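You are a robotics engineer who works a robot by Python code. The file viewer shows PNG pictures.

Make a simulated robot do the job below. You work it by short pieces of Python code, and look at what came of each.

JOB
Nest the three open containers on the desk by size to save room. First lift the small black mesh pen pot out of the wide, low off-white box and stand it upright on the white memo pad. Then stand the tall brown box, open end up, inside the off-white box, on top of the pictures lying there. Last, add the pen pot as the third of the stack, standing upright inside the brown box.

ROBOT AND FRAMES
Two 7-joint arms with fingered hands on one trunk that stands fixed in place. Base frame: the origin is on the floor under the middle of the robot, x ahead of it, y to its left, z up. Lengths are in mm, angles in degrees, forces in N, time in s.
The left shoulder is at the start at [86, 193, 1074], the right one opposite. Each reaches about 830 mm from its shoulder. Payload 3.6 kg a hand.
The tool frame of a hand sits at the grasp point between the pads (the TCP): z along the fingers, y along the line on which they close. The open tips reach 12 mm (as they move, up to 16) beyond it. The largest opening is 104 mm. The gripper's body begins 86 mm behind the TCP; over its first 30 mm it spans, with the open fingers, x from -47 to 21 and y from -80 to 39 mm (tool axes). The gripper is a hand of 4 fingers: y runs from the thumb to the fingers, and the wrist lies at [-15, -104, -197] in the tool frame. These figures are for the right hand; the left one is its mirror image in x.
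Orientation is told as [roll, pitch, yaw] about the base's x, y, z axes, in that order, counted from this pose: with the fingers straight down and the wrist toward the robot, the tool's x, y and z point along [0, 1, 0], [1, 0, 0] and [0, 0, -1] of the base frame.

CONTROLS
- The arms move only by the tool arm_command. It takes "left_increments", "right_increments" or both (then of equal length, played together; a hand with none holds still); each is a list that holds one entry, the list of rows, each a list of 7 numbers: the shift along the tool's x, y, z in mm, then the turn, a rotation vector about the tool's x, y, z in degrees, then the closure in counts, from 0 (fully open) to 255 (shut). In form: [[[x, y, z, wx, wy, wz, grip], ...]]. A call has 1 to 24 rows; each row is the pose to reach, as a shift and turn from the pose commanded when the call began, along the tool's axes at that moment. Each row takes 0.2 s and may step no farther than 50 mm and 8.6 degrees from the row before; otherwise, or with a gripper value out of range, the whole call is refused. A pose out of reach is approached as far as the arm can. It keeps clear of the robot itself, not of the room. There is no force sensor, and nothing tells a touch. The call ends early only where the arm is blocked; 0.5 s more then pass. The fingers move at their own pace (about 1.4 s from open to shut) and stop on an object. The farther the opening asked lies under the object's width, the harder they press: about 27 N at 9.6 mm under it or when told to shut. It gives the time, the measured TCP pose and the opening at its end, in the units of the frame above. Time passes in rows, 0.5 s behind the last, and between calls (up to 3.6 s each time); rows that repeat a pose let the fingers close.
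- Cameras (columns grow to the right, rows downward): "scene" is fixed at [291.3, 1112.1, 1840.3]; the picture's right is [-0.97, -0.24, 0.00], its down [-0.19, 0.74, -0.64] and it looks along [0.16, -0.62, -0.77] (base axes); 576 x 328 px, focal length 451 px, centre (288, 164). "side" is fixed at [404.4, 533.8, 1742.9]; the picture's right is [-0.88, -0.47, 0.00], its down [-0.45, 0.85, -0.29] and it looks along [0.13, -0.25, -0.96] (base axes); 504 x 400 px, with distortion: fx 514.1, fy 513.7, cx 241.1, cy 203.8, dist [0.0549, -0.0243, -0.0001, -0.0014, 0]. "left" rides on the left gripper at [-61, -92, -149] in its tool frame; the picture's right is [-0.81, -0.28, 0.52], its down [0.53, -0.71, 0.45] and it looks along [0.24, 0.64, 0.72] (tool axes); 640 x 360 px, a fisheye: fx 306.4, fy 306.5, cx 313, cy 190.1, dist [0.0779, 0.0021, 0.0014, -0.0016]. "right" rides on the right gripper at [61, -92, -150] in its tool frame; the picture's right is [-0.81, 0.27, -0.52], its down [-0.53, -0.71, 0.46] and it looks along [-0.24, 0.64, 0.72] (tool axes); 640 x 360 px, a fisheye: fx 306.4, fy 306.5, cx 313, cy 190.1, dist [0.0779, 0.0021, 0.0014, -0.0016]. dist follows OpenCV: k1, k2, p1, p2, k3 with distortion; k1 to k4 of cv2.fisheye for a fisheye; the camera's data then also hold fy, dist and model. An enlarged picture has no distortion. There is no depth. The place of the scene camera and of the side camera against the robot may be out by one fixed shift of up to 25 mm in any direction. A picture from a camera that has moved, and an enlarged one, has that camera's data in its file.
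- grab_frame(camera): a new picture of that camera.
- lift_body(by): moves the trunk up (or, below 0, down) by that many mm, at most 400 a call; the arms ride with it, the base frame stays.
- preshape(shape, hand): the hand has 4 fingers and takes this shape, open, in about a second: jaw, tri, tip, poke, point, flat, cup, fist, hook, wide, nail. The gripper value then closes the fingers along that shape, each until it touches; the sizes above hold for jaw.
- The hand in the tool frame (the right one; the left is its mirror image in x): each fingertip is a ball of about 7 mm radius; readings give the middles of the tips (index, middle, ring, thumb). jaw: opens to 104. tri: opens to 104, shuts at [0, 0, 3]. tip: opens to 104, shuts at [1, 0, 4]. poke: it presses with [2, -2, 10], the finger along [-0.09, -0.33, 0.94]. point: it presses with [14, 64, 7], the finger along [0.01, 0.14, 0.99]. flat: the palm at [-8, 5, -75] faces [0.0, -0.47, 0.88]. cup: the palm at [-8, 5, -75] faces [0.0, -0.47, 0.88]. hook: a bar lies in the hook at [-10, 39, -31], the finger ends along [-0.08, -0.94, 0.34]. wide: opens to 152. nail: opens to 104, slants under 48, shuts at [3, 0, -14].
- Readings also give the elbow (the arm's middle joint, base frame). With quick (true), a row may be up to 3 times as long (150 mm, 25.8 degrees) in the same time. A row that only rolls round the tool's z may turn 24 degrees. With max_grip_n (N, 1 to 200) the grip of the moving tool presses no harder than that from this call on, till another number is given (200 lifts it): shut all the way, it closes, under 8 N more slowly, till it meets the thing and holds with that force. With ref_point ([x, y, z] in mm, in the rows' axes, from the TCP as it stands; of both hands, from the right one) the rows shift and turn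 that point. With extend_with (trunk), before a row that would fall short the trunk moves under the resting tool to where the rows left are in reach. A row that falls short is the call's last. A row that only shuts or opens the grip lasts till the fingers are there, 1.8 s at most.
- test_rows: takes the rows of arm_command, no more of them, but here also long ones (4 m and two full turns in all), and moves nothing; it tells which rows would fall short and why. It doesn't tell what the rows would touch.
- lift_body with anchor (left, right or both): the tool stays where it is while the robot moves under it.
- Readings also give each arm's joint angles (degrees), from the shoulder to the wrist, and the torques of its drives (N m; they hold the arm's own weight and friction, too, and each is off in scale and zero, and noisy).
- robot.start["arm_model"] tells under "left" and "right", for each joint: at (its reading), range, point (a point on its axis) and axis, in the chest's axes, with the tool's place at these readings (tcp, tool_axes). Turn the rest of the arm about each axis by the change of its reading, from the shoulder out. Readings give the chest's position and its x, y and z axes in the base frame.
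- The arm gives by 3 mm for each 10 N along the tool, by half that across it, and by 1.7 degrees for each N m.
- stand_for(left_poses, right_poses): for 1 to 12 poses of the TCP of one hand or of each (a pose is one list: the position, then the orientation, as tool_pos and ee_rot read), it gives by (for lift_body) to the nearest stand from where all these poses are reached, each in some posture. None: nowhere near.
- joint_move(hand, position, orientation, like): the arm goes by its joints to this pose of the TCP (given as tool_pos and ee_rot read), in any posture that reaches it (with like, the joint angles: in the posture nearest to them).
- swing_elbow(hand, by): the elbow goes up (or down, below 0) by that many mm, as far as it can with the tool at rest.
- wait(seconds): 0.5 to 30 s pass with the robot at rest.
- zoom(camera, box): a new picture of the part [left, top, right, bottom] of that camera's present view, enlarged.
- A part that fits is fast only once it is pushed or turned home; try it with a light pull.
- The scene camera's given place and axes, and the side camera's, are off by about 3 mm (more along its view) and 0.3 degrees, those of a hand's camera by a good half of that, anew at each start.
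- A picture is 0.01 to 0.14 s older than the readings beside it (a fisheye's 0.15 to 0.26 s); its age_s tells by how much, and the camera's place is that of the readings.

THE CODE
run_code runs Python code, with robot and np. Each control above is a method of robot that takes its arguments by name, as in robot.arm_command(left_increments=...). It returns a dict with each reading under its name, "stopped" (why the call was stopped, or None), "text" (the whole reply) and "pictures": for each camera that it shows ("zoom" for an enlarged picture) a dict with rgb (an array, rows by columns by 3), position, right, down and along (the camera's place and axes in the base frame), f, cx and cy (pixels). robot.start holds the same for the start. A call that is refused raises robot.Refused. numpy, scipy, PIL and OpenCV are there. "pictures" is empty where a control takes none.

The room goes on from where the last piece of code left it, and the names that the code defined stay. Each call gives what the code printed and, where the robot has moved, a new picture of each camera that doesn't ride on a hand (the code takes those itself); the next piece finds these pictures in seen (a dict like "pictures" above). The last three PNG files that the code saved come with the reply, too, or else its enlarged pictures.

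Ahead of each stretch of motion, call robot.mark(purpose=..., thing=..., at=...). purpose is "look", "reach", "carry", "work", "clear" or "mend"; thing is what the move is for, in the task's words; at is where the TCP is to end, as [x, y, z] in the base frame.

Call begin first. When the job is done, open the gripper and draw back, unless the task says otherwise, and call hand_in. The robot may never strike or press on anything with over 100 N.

Request:
begin()

```text
The code runs in /workdir/runs/start0.
time: 0.0
left_tool_pos: [291.6, 452.1, 1065.3]
left_ee_rot: [0.0, 0.0, 0.1]
left_finger_gap: 103.8
left_shape: jaw
left_fingertips: [[-5.8, 57.6, 2.4], [10.4, 59.1, 4.1], [28.1, 59.7, -0.3], [-0.4, -59.4, 2.7]]
left_joint angles: [-26.3, 68.6, 112.9, 120.7, 100.7, -102.3, 11.0]
left_joint torques: [0.89, 6.82, 4.97, -1.11, -0.15, 0.69, 0.03]
left_elbow: [3.1, 493.3, 1039.2]
right_tool_pos: [498.6, 72.6, 1059.9]
right_ee_rot: [0.0, 0.0, 0.0]
right_finger_gap: 103.5
right_shape: jaw
right_fingertips: [[5.7, 58.6, 2.8], [-10.7, 58.7, 3.8], [-27.6, 59.6, -0.2], [-0.1, -58.7, 2.5]]
right_joint angles: [147.6, 11.5, -82.0, 98.3, -102.4, 97.0, -94.9]
right_joint torques: [14.93, 1.26, 6.85, -2.33, -0.94, -0.07, 0.09]
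right_elbow: [370.6, -229.5, 1203.5]
trunk travel left (down, up): [-303.0, 233.0]
chest position: [69.8, -1.0, 1084.8]
chest axes: [[0.8283, 0.0, -0.5604], [0.0, 1.0, 0.0], [0.5604, 0.0, 0.8283]]
at 0 s; pictures: scene, side
```

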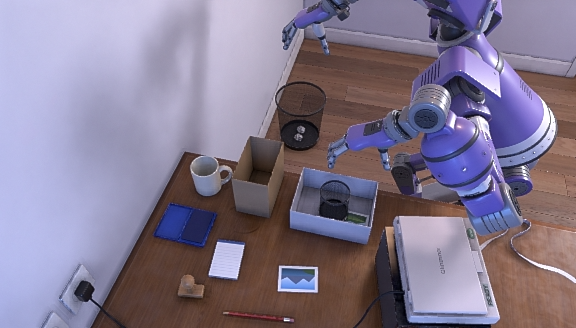

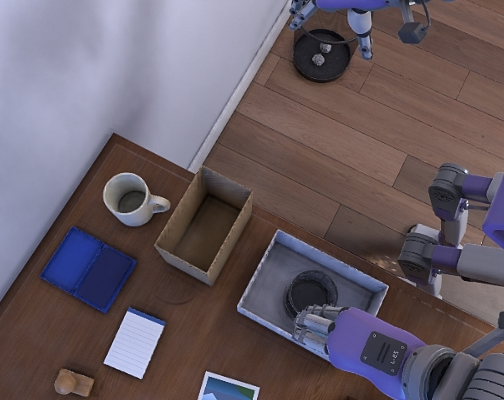

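```python
import json
from PIL import Image
print(robot.start.keys())
for k,v in robot.start.items():
    if k not in('pictures','text'): print(k, v)
for c,p in robot.start['pictures'].items():
    print(c,{k:v for k,v in p.items() if k!='rgb'})
z=robot.zoom(camera='scene',box=[190,120,400,260])
print({k:v for k,v in z['pictures']['zoom'].items() if k!='rgb'}, z['pictures']['zoom']['rgb'].shape)
Zs=z['pictures']['zoom']
z=robot.zoom(camera='side',box=[140,150,400,380])
Zd=z['pictures']['zoom']
print({k:v for k,v in z['pictures']['zoom'].items() if k!='rgb'}, z['pictures']['zoom']['rgb'].shape)
```

```text
dict_keys(['stopped', 'text', 'time', 'left_tool_pos', 'left_ee_rot', 'left_finger_gap', 'left_shape', 'left_fingertips', 'left_joint angles', 'left_joint torques', 'left_elbow', 'right_tool_pos', 'right_ee_rot', 'right_finger_gap', 'right_shape', 'right_fingertips', 'right_joint angles', 'right_joint torques', 'right_elbow', 'trunk travel left (down, up)', 'chest position', 'chest axes', 'pictures', 'arm_model'])
stopped None
time 0.0
left_tool_pos [291.6, 452.1, 1065.3]
left_ee_rot [0.0, 0.0, 0.1]
left_finger_gap 103.8
left_shape jaw
left_fingertips [[-5.8, 57.6, 2.4], [10.4, 59.1, 4.1], [28.1, 59.7, -0.3], [-0.4, -59.4, 2.7]]
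left_joint angles [-26.3, 68.6, 112.9, 120.7, 100.7, -102.3, 11.0]
left_joint torques [0.89, 6.82, 4.97, -1.11, -0.15, 0.69, 0.03]
left_elbow [3.1, 493.3, 1039.2]
right_tool_pos [498.6, 72.6, 1059.9]
right_ee_rot [0.0, 0.0, 0.0]
right_finger_gap 103.5
right_shape jaw
right_fingertips [[5.7, 58.6, 2.8], [-10.7, 58.7, 3.8], [-27.6, 59.6, -0.2], [-0.1, -58.7, 2.5]]
right_joint angles [147.6, 11.5, -82.0, 98.3, -102.4, 97.0, -94.9]
right_joint torques [14.93, 1.26, 6.85, -2.33, -0.94, -0.07, 0.09]
right_elbow [370.6, -229.5, 1203.5]
trunk travel left (down, up) [-303.0, 233.0]
chest position [69.8, -1.0, 1084.8]
chest axes [[0.8283, 0.0, -0.5604], [0.0, 1.0, 0.0], [0.5604, 0.0, 0.8283]]
arm_model {'left': {'at': [-26.35, 68.58, 112.92, 120.75, 100.66, -102.28, 10.99], 'range': [[-66.0, 170.0], [-23.0, 147.0], [-147.0, 147.0], [2.0, 144.0], [-164.0, 164.0], [-115.0, 115.0], [-172.0, 172.0]], 'point': [[20.0, 124.6, 0.0], [20.0, 192.6, 0.0], [4.8, 279.7, -30.6], [-29.7, 492.9, -74.7], [-23.1, 504.0, 21.1], [-1.6, 467.4, 212.3], [50.5, 467.4, 194.5]], 'axis': [[0.0, -1.0, 0.0], [0.8961, 0.0, -0.4438], [0.1621, -0.9309, 0.3273], [0.9863, 0.1422, -0.0839], [-0.11, 0.1868, -0.9762], [-0.0615, -0.9816, -0.1809], [-0.946, -0.0005, 0.3243]], 'slides': [False, False, False, False, False, False, False], 'tcp': [195.5, 452.5, 107.4], 'tool_axes': [[-0.0003, 1.0, 0.0007], [0.8283, -0.0001, 0.5603], [0.5603, 0.0007, -0.8283]]}, 'right': {'at': [147.63, 11.49, -81.97, 98.27, -102.37, 97.0, -94.86], 'range': [[-66.0, 170.0], [-23.0, 147.0], [-147.0, 147.0], [2.0, 144.0], [-164.0, 164.0], [-115.0, 115.0], [-172.0, 172.0]], 'point': [[20.0, -124.6, 0.0], [20.0, -192.6, 0.0], [69.1, -211.3, 77.5], [183.3, -226.5, 265.3], [190.3, -137.0, 301.2], [173.2, 56.7, 324.7], [225.2, 56.7, 306.9]], 'axis':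 [[0.0, -1.0, 0.0], [0.8446, 0.0, -0.5354], [0.5247, -0.1992, 0.8277], [-0.8512, -0.1369, 0.5067], [-0.0878, 0.9889, 0.1198], [-0.323, 0.0856, -0.9425], [0.946, -0.0001, -0.3242]], 'slides': [False, False, False, False, False, False, False], 'tcp': [370.2, 71.7, 219.9], 'tool_axes': [[0.0003, 1.0, 0.0007], [0.8282, -0.0007, 0.5604], [0.5604, 0.0004, -0.8282]]}}
scene {'position': array([ 291.3, 1112.1, 1840.3]), 'right': array([-0.9701, -0.2427,  0.    ]), 'down': array([-0.1859,  0.7431, -0.6428]), 'along': array([ 0.156 , -0.6236, -0.766 ]), 'f': 450.6, 'cx': 288.0, 'cy': 164.0, 'age_s': 0.021}
right {'position': array([ 408.6,  133.4, 1208.4]), 'right': array([ 0.2743, -0.8109,  0.517 ]), 'down': array([-0.7137, -0.532 , -0.4557]), 'along': array([ 0.6445, -0.244 , -0.7247]), 'f': 306.4, 'cx': 313.0, 'cy': 190.1, 'fy': 306.5, 'dist': array([ 0.0779,  0.0021,  0.0014, -0.0016]), 'model': 'fisheye', 'age_s': 0.209}
left {'position': array([ 200.9,  392. , 1213.7]), 'right': array([-0.275 , -0.8103, -0.5175]), 'down': array([-0.7143,  0.5324, -0.4541]), 'along': array([ 0.6435,  0.2447, -0.7252]), 'f': 306.4, 'cx': 313.0, 'cy': 190.1, 'fy': 306.5, 'dist': array([ 0.0779,  0.0021,  0.0014, -0.0016]), 'model': 'fisheye', 'age_s': 0.185}
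side {'position': array([ 404.4,  533.8, 1742.9]), 'right': array([-0.8819, -0.4714,  0.    ]), 'down': array([-0.4518,  0.8452, -0.2855]), 'along': array([ 0.1346, -0.2518, -0.9584]), 'f': 514.1, 'cx': 241.1, 'cy': 203.8, 'fy': 513.7, 'dist': array([ 0.0549, -0.0243, -0.0001, -0.0014,  0.    ]), 'model': 'radial', 'age_s': 0.024}
{'position': array([ 291.3, 1112.1, 1840.3]), 'right': array([-0.9701, -0.2427,  0.    ]), 'down': array([-0.1859,  0.7431, -0.6428]), 'along': array([ 0.156 , -0.6236, -0.766 ]), 'f': 1055.7, 'cx': 271.6, 'cy': 103.1, 'age_s': 0.021} (328, 576, 3)
{'position': array([ 404.4,  533.8, 1742.9]), 'right': array([-0.8819, -0.4714,  0.    ]), 'down': array([-0.4518,  0.8452, -0.2855]), 'along': array([ 0.1346, -0.2518, -0.9584]), 'f': 887.7, 'cx': 202.2, 'cy': 92.7, 'age_s': 0.024} (396, 504, 3)
at 0 s; pictures: 002_zoom.png, 003_zoom.png
```

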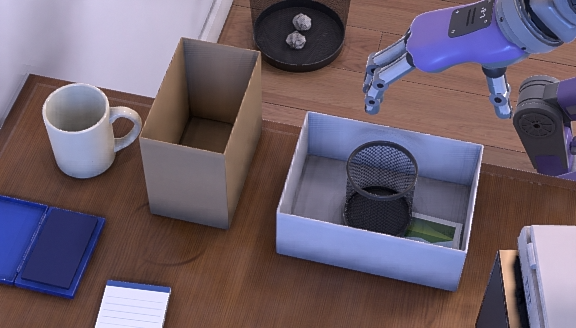

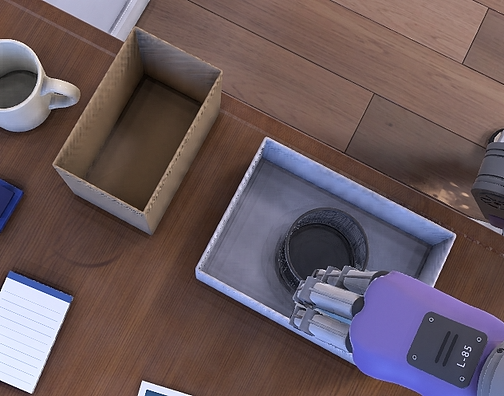

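```python
import cv2
def save(p,name,s=1):
    im=Image.fromarray(p['rgb'] if isinstance(p,dict) else p)
    if s!=1: im=im.resize((int(im.width*s),int(im.height*s)),Image.BICUBIC)
    im.save(name)
def zoom(cam,box): return robot.zoom(camera=cam,box=box)['pictures']['zoom']
S0=robot.start['pictures']
save(S0['left'],'l.png',2); save(S0['right'],'r.png',2); save(S0['scene'],'s.png',2.5)
```

```text
at 0 s; pictures: l.png, r.png, s.png
```

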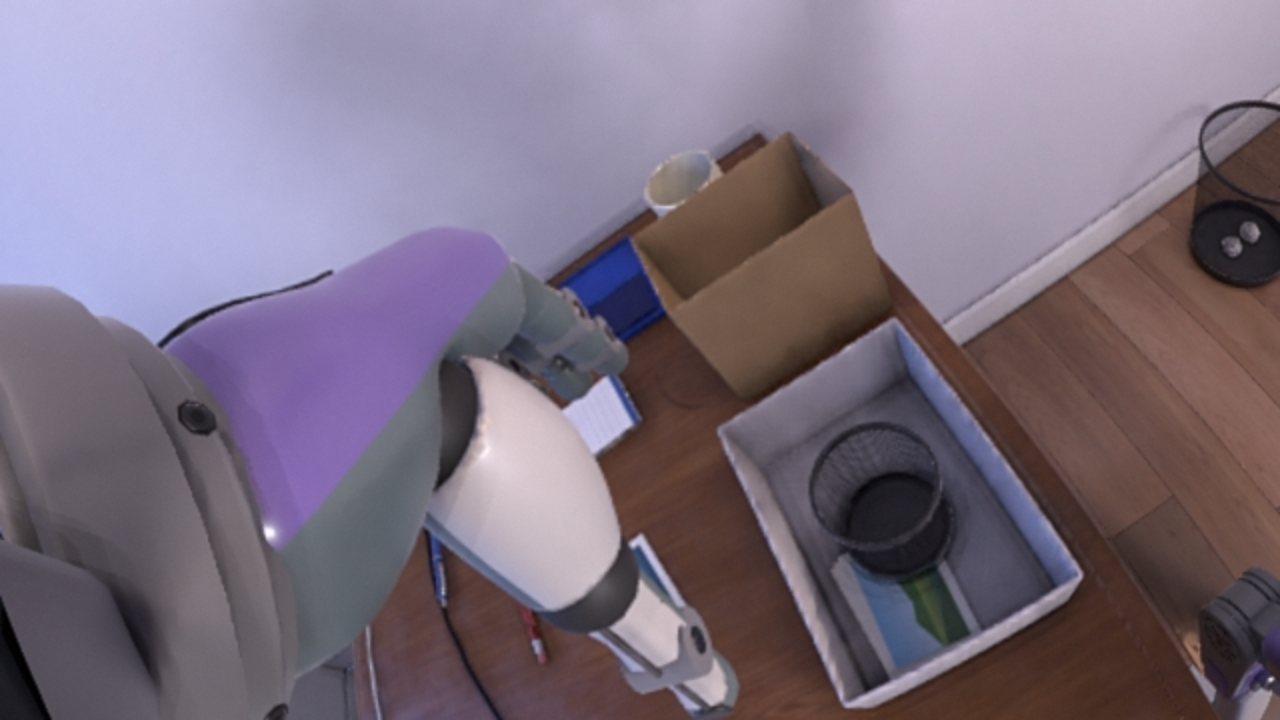

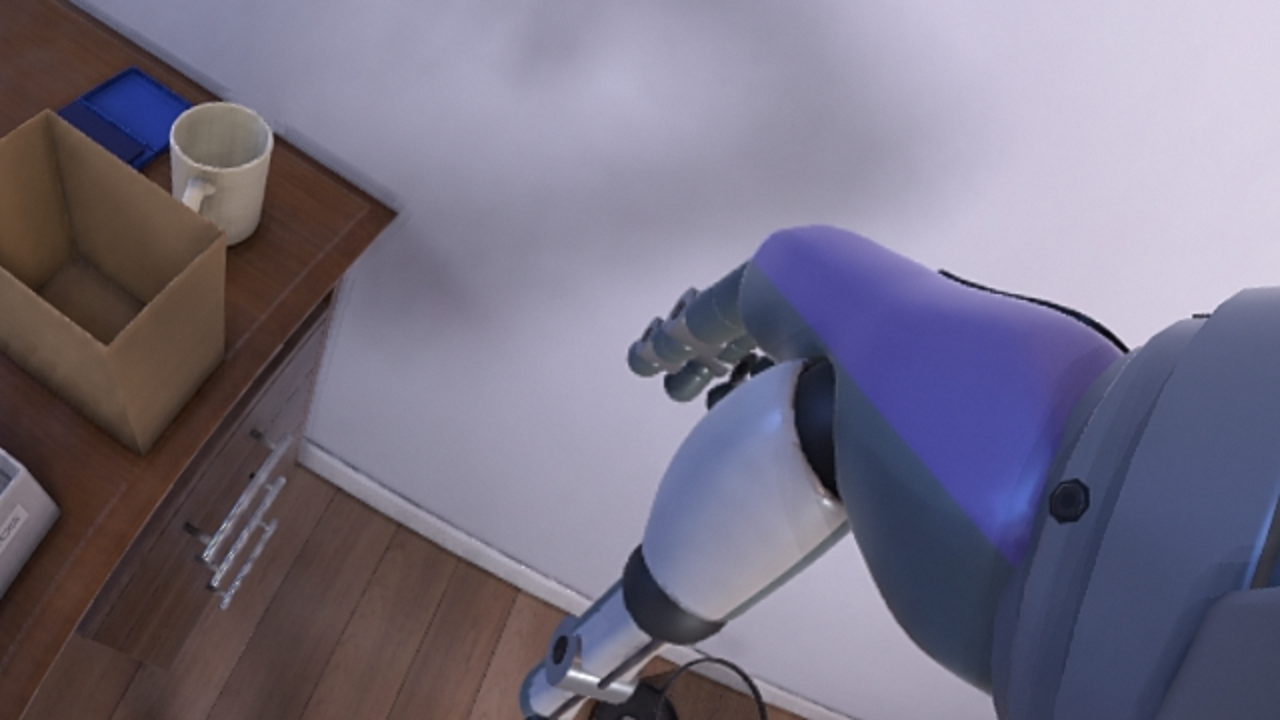

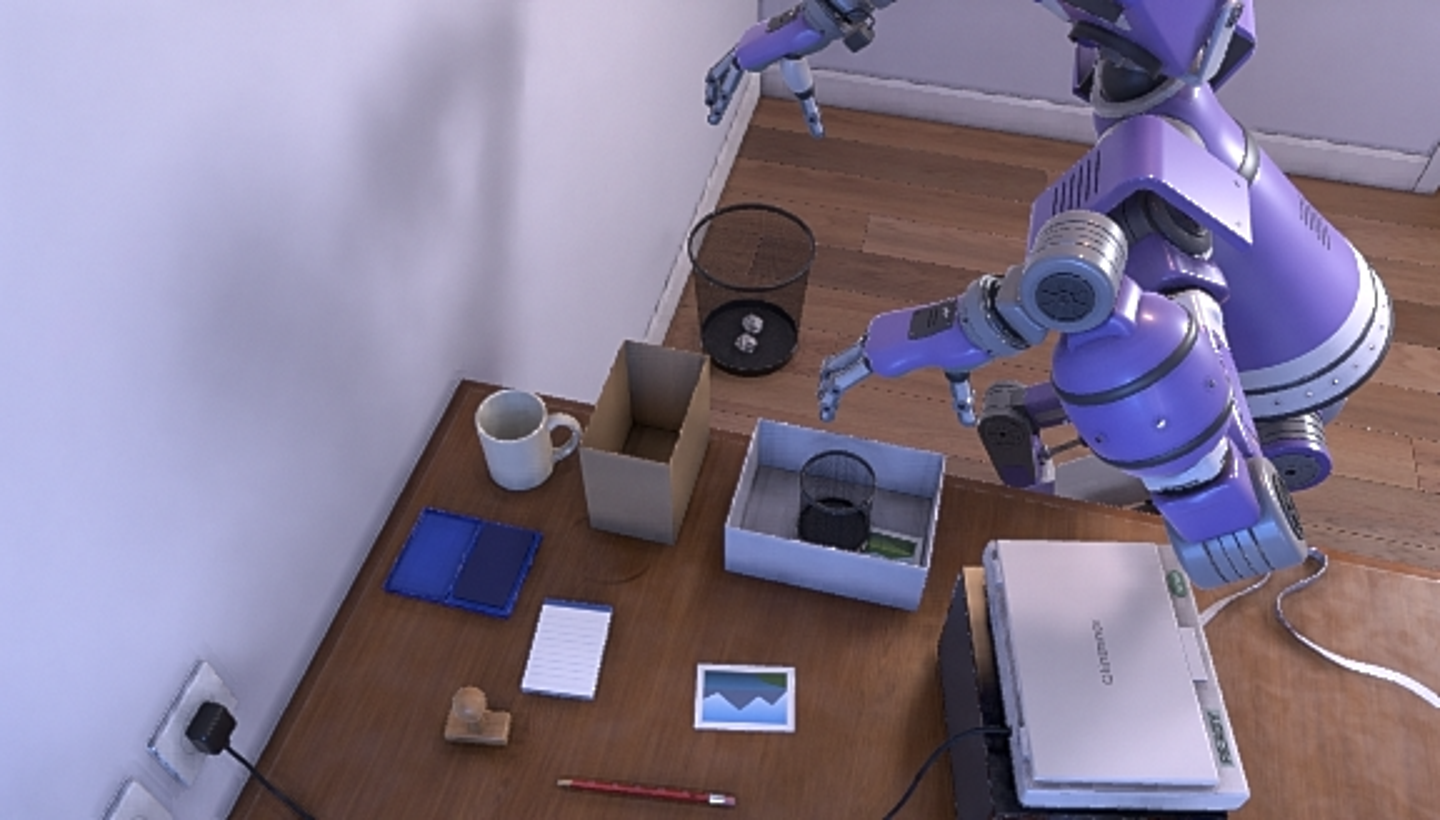

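```python
def ray(p,u,v):
    fy=p.get('fy',p['f'])
    x=(u-p['cx'])/p['f']; y=(v-p['cy'])/fy
    m=p.get('model')
    if m=='fisheye':
        q=cv2.fisheye.undistortPoints(np.array([[[x,y]]],float),np.eye(3),np.array(p['dist'],float))[0,0]; x,y=q
    elif m=='radial':
        q=cv2.undistortPoints(np.array([[[x,y]]],float),np.eye(3),np.array(p['dist'],float))[0,0]; x,y=q
    d=p['right']*x+p['down']*y+p['along']
    return np.array(p['position'],float), d/np.linalg.norm(d)
def proj(p,P):
    P=np.atleast_2d(np.array(P,float))-p['position']
    C=np.stack([P@p['right'],P@p['down'],P@p['along']],1)
    fy=p.get('fy',p['f']); m=p.get('model')
    if m=='fisheye':
        r=np.hypot(C[:,0],C[:,1]); th=np.arctan2(r,C[:,2]); k=p['dist']
        td=th*(1+k[0]*th**2+k[1]*th**4+k[2]*th**6+k[3]*th**8)
        xy=C[:,:2]*(td/np.maximum(r,1e-9))[:,None]
    elif m=='radial':
        xy=cv2.projectPoints(C,np.zeros(3),np.zeros(3),np.eye(3),np.array(p['dist'],float))[0][:,0]
    else: xy=C[:,:2]/C[:,2:]
    return np.stack([xy[:,0]*p['f']+p['cx'],xy[:,1]*fy+p['cy']],1)
def tri(obs):
    A=np.zeros((3,3));b=np.zeros(3);rs=[]
    for p,u,v in obs:
        o,d=ray(p,u,v);M=np.eye(3)-np.outer(d,d);A+=M;b+=M@o;rs.append((o,M))
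    X=np.linalg.solve(A,b)
    return X,[round(float(np.linalg.norm(M@(X-o))),1) for o,M in rs]
def onz(p,u,v,z):
    o,d=ray(p,u,v);return o+d*(z-o[2])/d[2]
np.set_printoptions(precision=1,suppress=True)
Zb_s=zoom('scene',[205,130,315,222]); Zb_d=zoom('side',[140,160,290,290]); Zb_l=zoom('left',[300,55,470,210])
save(Zb_s,'a.png',2);save(Zb_d,'b.png',2);save(Zb_l,'c.png',2)
```

```text
at 0 s; pictures: a.png, b.png, c.png
```

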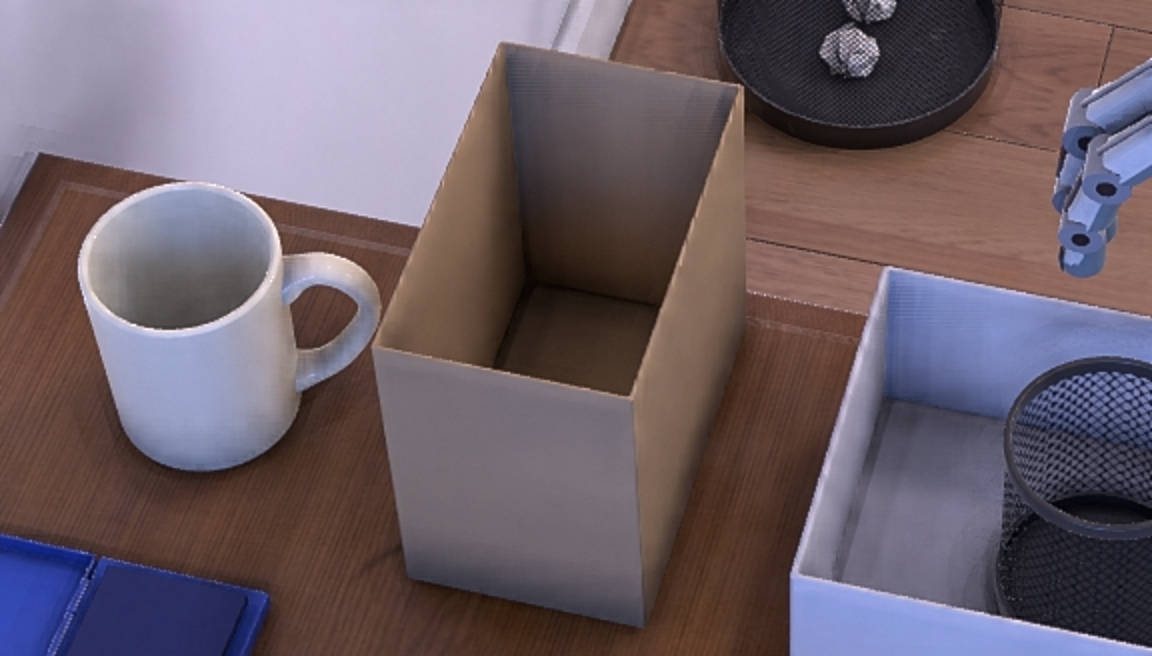

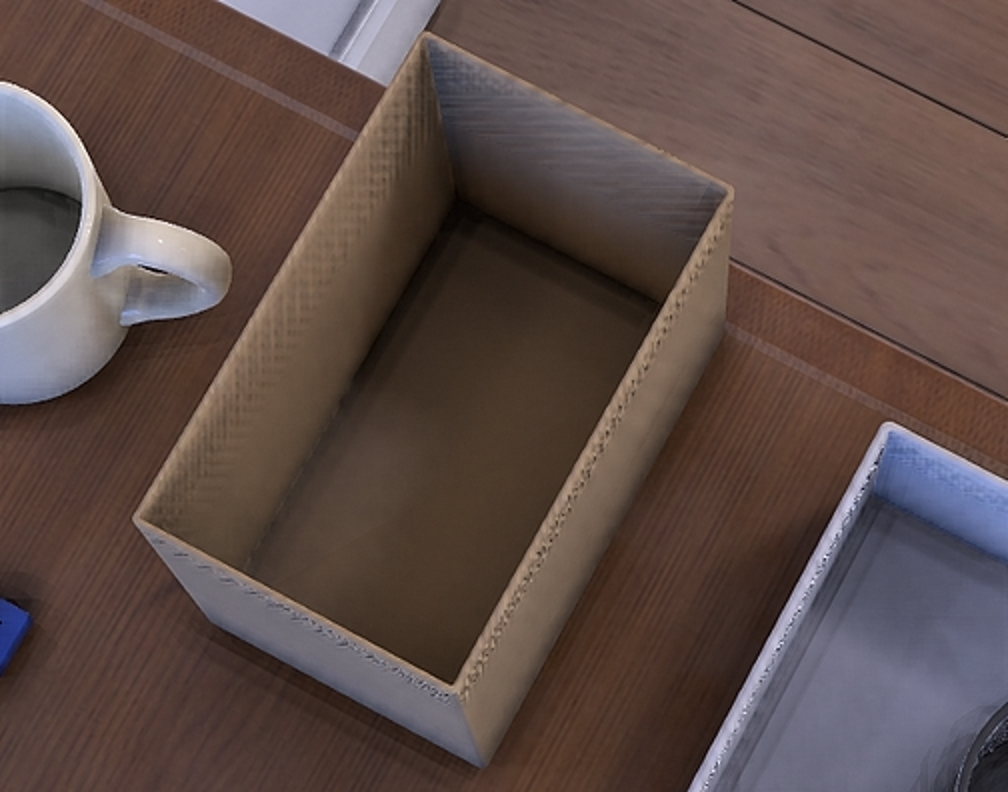

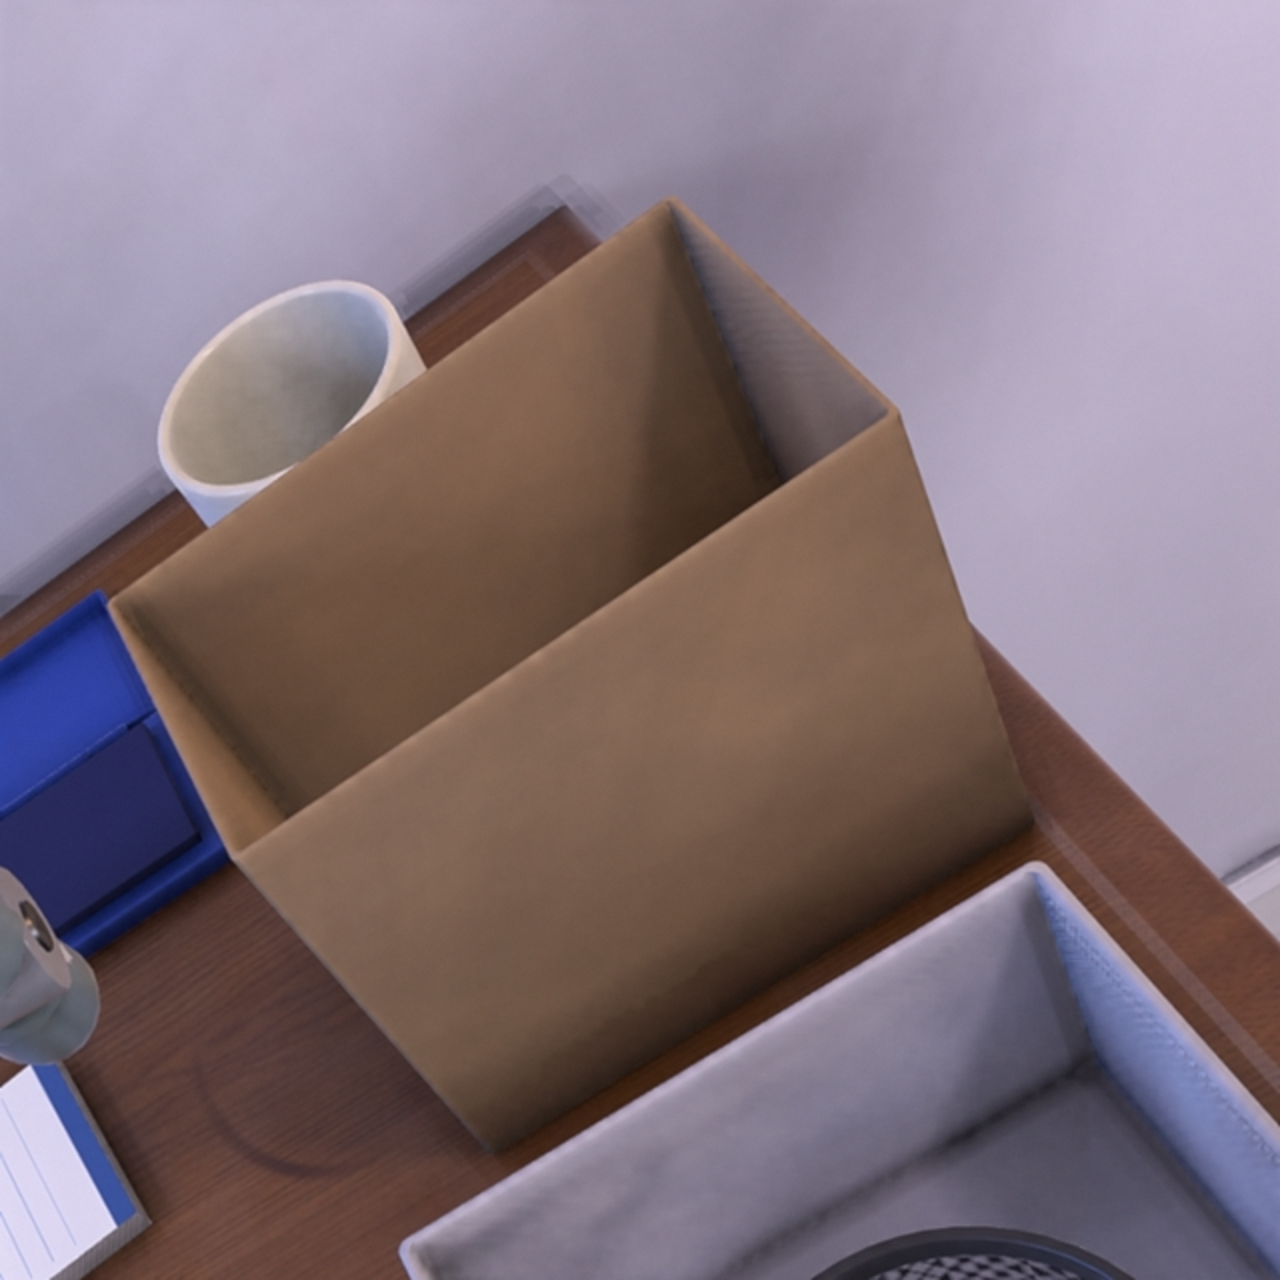

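```python
Zw_s=zoom('scene',[280,160,390,250]); Zw_d=zoom('side',[230,220,400,370]); Zw_l=zoom('left',[350,150,550,360])
save(Zw_s,'a.png',2);save(Zw_d,'b.png',2);save(Zw_l,'c.png',2)
```

```text
at 0 s; pictures: a.png, b.png, c.png
```

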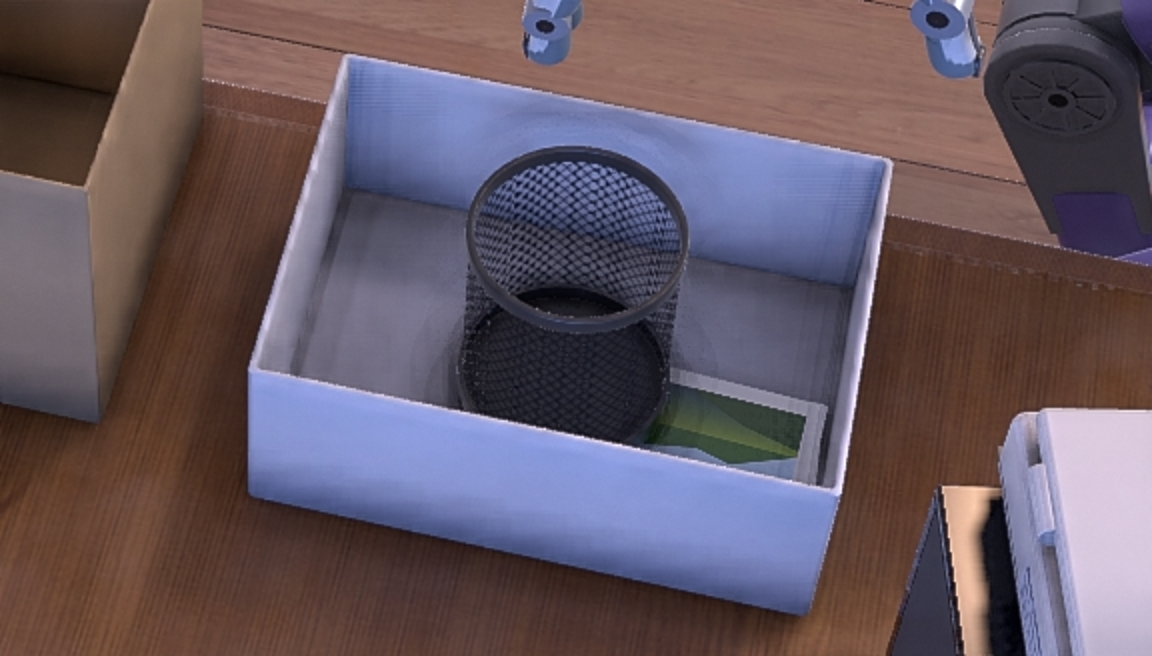

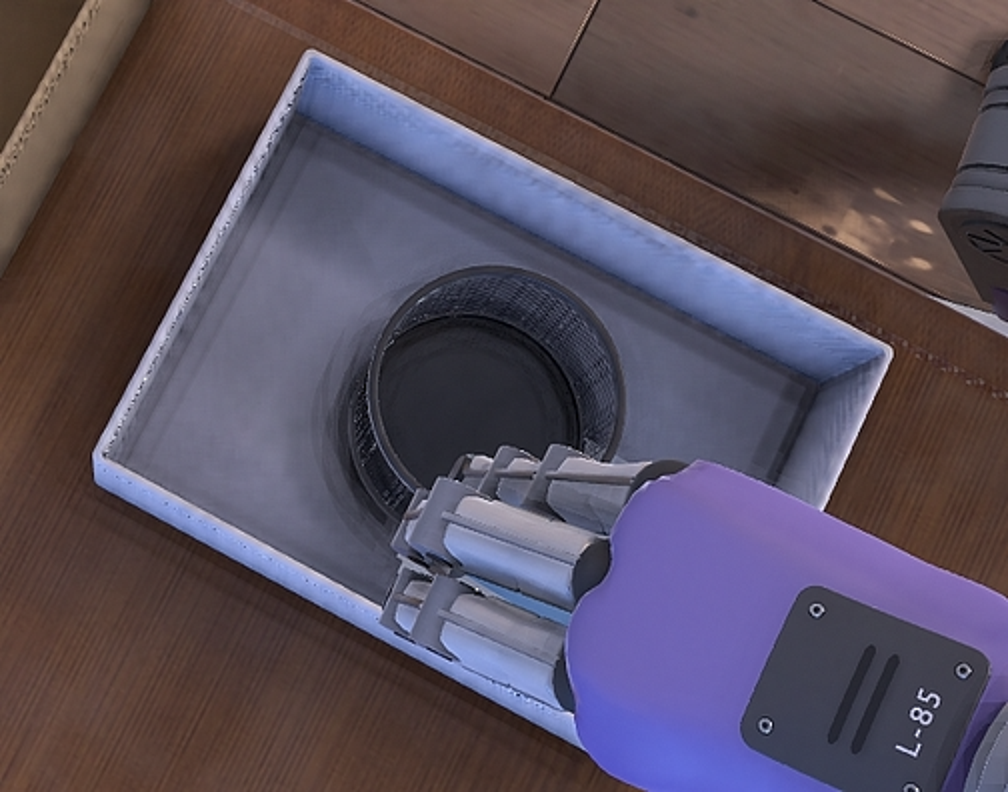

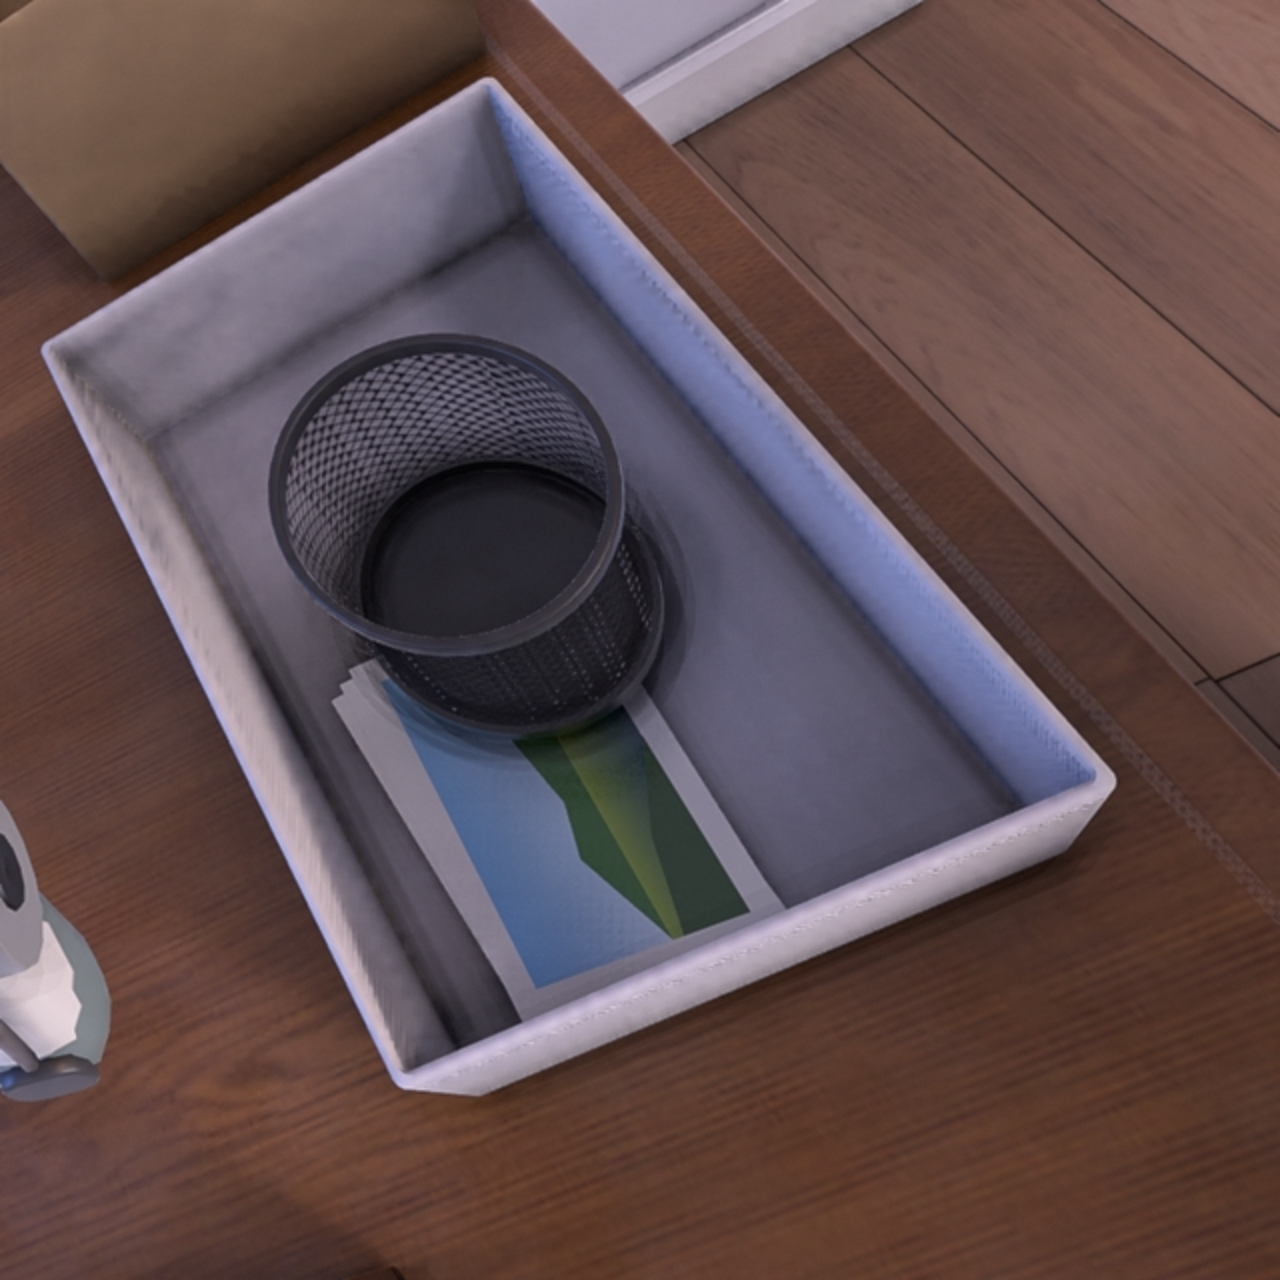

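```python
Zp_s=zoom('scene',[165,225,275,305]); Zp_d=zoom('side',[80,295,200,390]); Zb_r=zoom('right',[0,30,220,290])
save(Zp_s,'a.png',2);save(Zp_d,'b.png',2);save(Zb_r,'c.png',2)
```

```text
at 0 s; pictures: a.png, b.png, c.png
```

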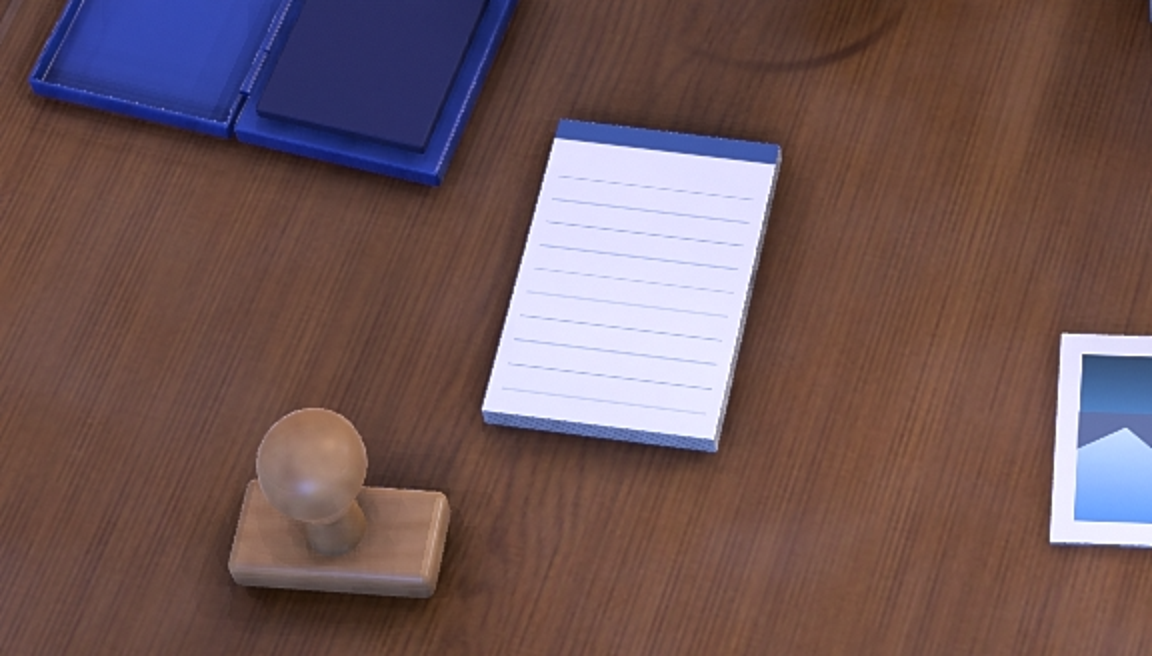

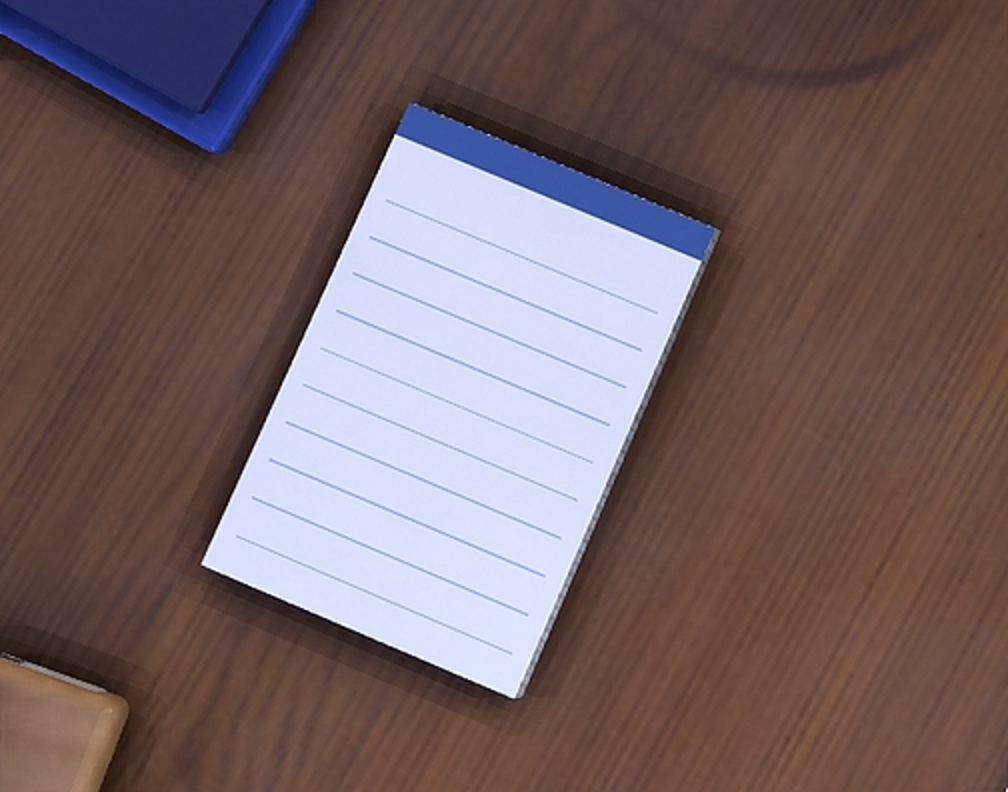

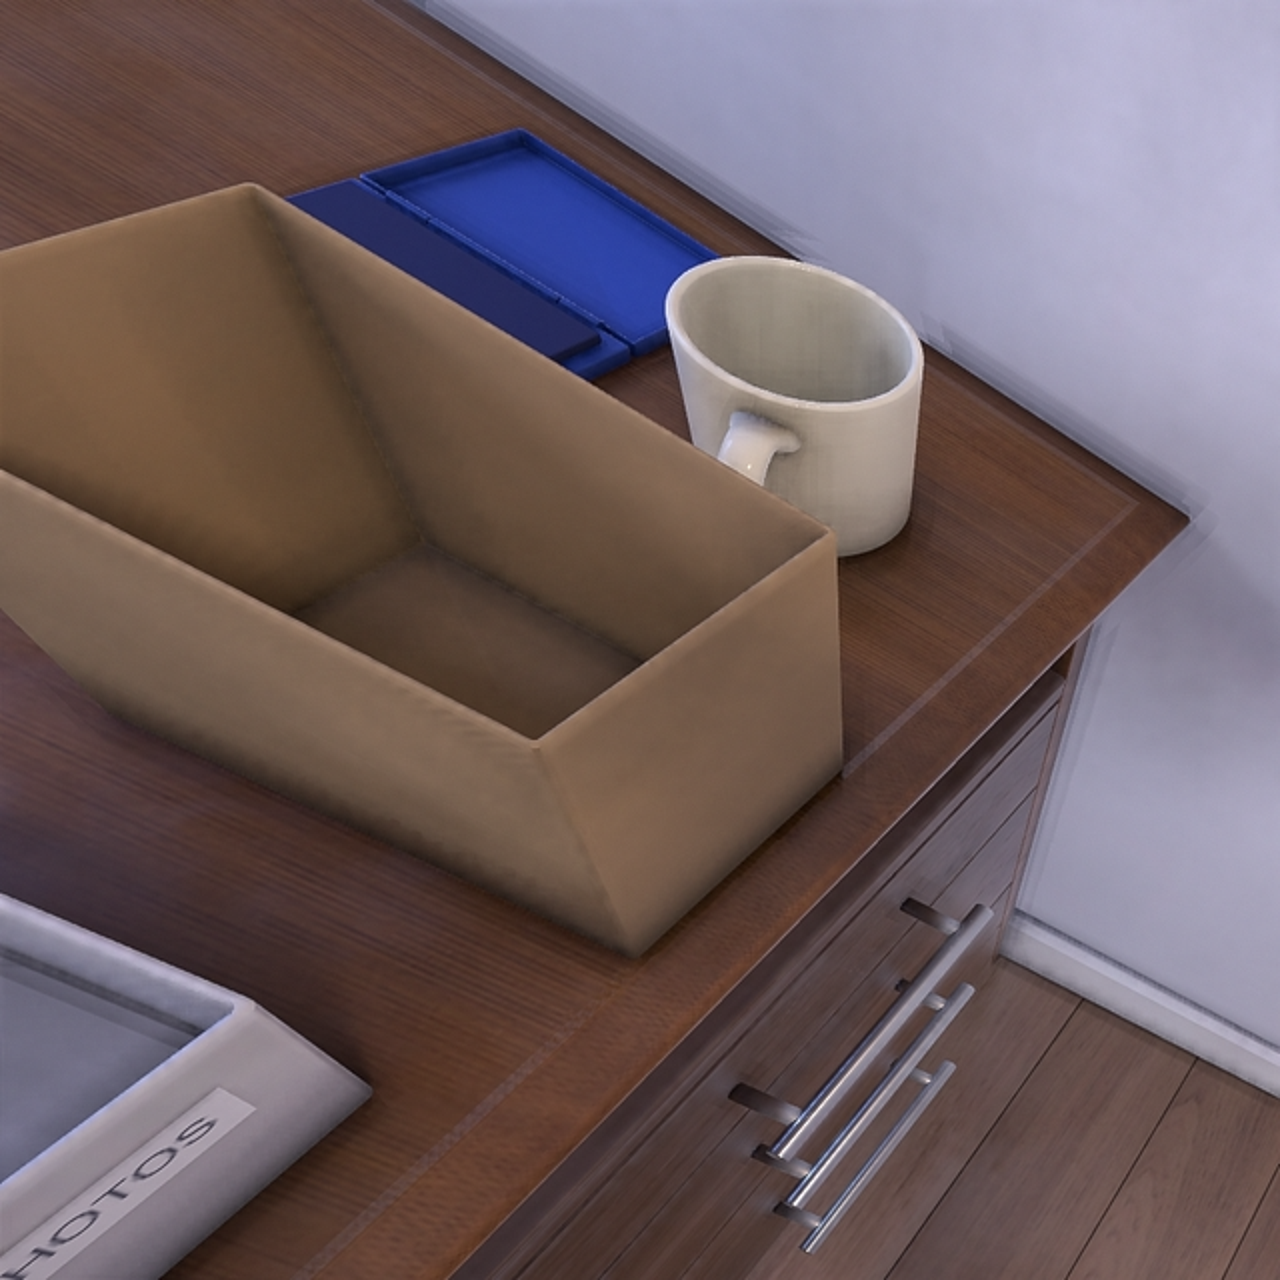

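```python
from scipy.optimize import least_squares
from scipy.spatial.transform import Rotation as Rot
OBS={
'A':[('s',Zb_s,500,42),('d',Zb_d,425,31),('l',Zb_l,670,197),('r',Zb_r,832,531)],
'B':[('s',Zb_s,743,86),('d',Zb_d,735,188),('l',Zb_l,900,411),('r',Zb_r,537,744)],
'C':[('s',Zb_s,633,401),('d',Zb_d,457,696),('l',Zb_l,236,860)],
'D':[('s',Zb_s,373,346),('d',Zb_d,132,519),('l',Zb_l,108,601),('r',Zb_r,250,182)],
'B0':[('l',Zb_l,1034,822),('r',Zb_r,640,957)],
'C0':[('s',Zb_s,643,628),('d',Zb_d,483,768),('l',Zb_l,494,1153)],
'D0':[('s',Zb_s,408,577),('d',Zb_d,212,622)],
'E':[('s',Zw_s,345,54),('d',Zw_d,310,48),('l',Zw_l,490,76),('r',Zb_r,250,998)],
'F':[('s',Zw_s,892,159),('d',Zw_d,894,349),('l',Zw_l,1117,780)],
'G':[('s',Zw_s,838,494),('l',Zw_l,398,1088)],
'H':[('s',Zw_s,249,368),('d',Zw_d,92,457),('l',Zw_l,40,348)],
'G0':[('s',Zw_s,808,615),('l',Zw_l,480,1096)],
'P1':[('s',Zp_s,560,119),('d',Zp_d,411,102)],
'P2':[('s',Zp_s,779,145),('d',Zp_d,714,228),('l',Zb_l,140,1212)],
'P3':[('s',Zp_s,715,440),('d',Zp_d,516,697)],
'P4':[('s',Zp_s,482,409),('d',Zp_d,201,564)],
'K':[('s',Zb_s,38,152),('l',Zb_l,566,205),('r',Zb_r,1190,518)],
}
names=list(OBS)
def adj(p,dt,dr):
    q=dict(p);R=Rot.from_rotvec(np.radians(dr)).as_matrix()
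    q['position']=p['position']+dt
    for k in('right','down','along'):q[k]=R@p[k]
    return q
def cams(x):
    sh=x[:3];c={}
    for i,k in enumerate('sdlr'):
        dt=x[3+6*i:6+6*i].copy();dr=x[6+6*i:9+6*i]
        if k in'sd':dt=dt+sh
        c[k]=(dt,dr)
    return c
def res(x):
    c=cams(x);r=list(x[:3]/15)
    for i,k in enumerate('sdlr'):
        s=1 if k in 'sd' else .6
        r+=list(x[3+6*i:6+6*i]/(2.5*s))+list(x[6+6*i:9+6*i]/(.25*s))
    for j,n in enumerate(names):
        X=x[27+3*j:30+3*j]
        for k,p,u,v in OBS[n]:
            r+=list((proj(adj(p,*c[k]),X)[0]-[u/2,v/2])/1.2)
    return np.array(r)
x0=np.concatenate([np.zeros(27)]+[tri([(p,u/2,v/2) for k,p,u,v in OBS[n]])[0] for n in names])
sol=least_squares(res,x0);CAM=cams(sol.x);print(sol.cost,sol.x[:3]);
for k in CAM: print(k,CAM[k][0],np.round(CAM[k][1],2).tolist())
PT={n:sol.x[27+3*j:30+3*j] for j,n in enumerate(names)}
for n in names:print(n,PT[n])
for a,b in['AB','BC','CD','DA','EF','FG','GH','HE',('P1','P2'),('P2','P3')]:
    d=PT[b]-PT[a];print(a,b,round(np.linalg.norm(d),1),round(np.degrees(np.arctan2(d[1],d[0])),1))
```

```text
7.970040171939953 [ -1.7   1.3 -22.9]
s [ -1.7   0.9 -22.4] [-0.04, 0.05, 0.15]
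d [ -1.8   1.7 -24. ] [0.02, 0.06, 0.06]
l [-0.4  0.3  0.9] [-0.05, -0.02, -0.04]
r [ 0.5 -0.3 -0.7] [0.01, -0.06, -0.05]
A [607.8 291.9 899.8]
B [510.2 291.3 899.8]
C [509.  449.6 900.4]
D [607.4 449.4 900.9]
B0 [511.5 291.3 749.5]
C0 [510.2 449.4 751.2]
D0 [606.6 450.3 753. ]
E [445.9 314.5 836.1]
F [234.5 314.2 836.2]
G [234.3 467.3 836.7]
H [446.2 466.8 836.3]
G0 [233.5 465.6 751.1]
P1 [623.8 554.3 759.6]
P2 [551.4 546.1 759.4]
P3 [539.1 649.3 759. ]
P4 [611.9 657.8 760.4]
K [843.4 267.1 741.8]
A B 97.7 -179.6
B C 158.3 90.4
C D 98.4 -0.1
D A 157.5 -89.8
E F 211.4 -179.9
F G 153.0 90.1
G H 211.9 -0.1
H E 152.3 -90.1
P1 P2 72.9 -173.5
P2 P3 104.0 96.8
at 0 s; pictures: none, as the robot has not moved
```

```python
def A_(p,k): return adj(p,*CAM[k])
def circ(c,r,z,n=180):
    t=np.linspace(0,2*np.pi,n);return np.stack([c[0]+r*np.cos(t),c[1]+r*np.sin(t),np.full(n,z)],1)
top=[(A_(Zw_l,'l'),[(268,495),(440,333),(625,500),(312,385),(560,372),(300,591)]),
     (A_(Zw_s,'s'),[(466,236),(578,145),(690,240),(500,170),(660,175)]),
     (A_(Zw_d,'d'),[(366,385),(497,265),(627,395),(405,303),(590,303)])]
def rs(x,obs):
    r=[]
    for p,pts in obs:
        for u,v in pts:
            X=onz(p,u/2,v/2,x[2]);r.append(np.hypot(*(X[:2]-x[:2]))-x[3])
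    return r
s=least_squares(rs,[340,400,840,40],args=(top,));print(s.x,np.round(s.fun,1));POT=s.x
bot=[(A_(Zw_l,'l'),[(665,600),(525,738),(620,703),(430,712)]),(A_(Zw_s,'s'),[(456,372),(671,378)]),(A_(Zw_d,'d'),[(348,430),(385,520)])]
s=least_squares(rs,[340,400,755,40],args=(bot,));print(s.x,np.round(s.fun,1));POTB=s.x
def overlay(p,curves,name,s=2,col=(255,255,0)):
    im=cv2.resize(np.ascontiguousarray(p['rgb']),None,fx=s,fy=s,interpolation=cv2.INTER_CUBIC)
    for c in curves:
        uv=proj(p,c)*s-0.5
        if len(uv)==1: cv2.circle(im,tuple(np.round(uv[0]).astype(int)),4,(255,0,0),1)
        else: cv2.polylines(im,[np.round(uv*16).astype(np.int32)],False,col,1,cv2.LINE_AA,4)
    Image.fromarray(im).save(name)
cs=[circ(POT,POT[3],POT[2]),circ(POTB,POTB[3],POTB[2])]
overlay(A_(Zw_l,'l'),cs,'a.png');overlay(A_(Zw_s,'s'),cs,'b.png')
for u,v in[(333,702),(645,690),(785,905),(523,1020)]:print(onz(A_(Zw_l,'l'),u/2,v/2,755))
print(onz(A_(Zw_s,'s'),827/2,405/2,755))
```

```text
[341.6 390.5 852.4  41.2] [-0.4 -0.2 -0.1  0.  -0.3  0.6 -0.2  0.3 -0.6 -1.1  0.9  0.9  0.3 -0.9
 -0.1  0.8]
[340.3 390.9 763.8  41.5] [ 0.2 -0.2  0.1 -0.8 -0.4  0.2 -0.2  1.2]
[336.  449.7 755. ]
[302.2 373.2 755. ]
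[245.  375.2 755. ]
[244.5 445.8 755. ]
[239.2 374.4 755. ]
at 0 s; pictures: a.png, b.png
```

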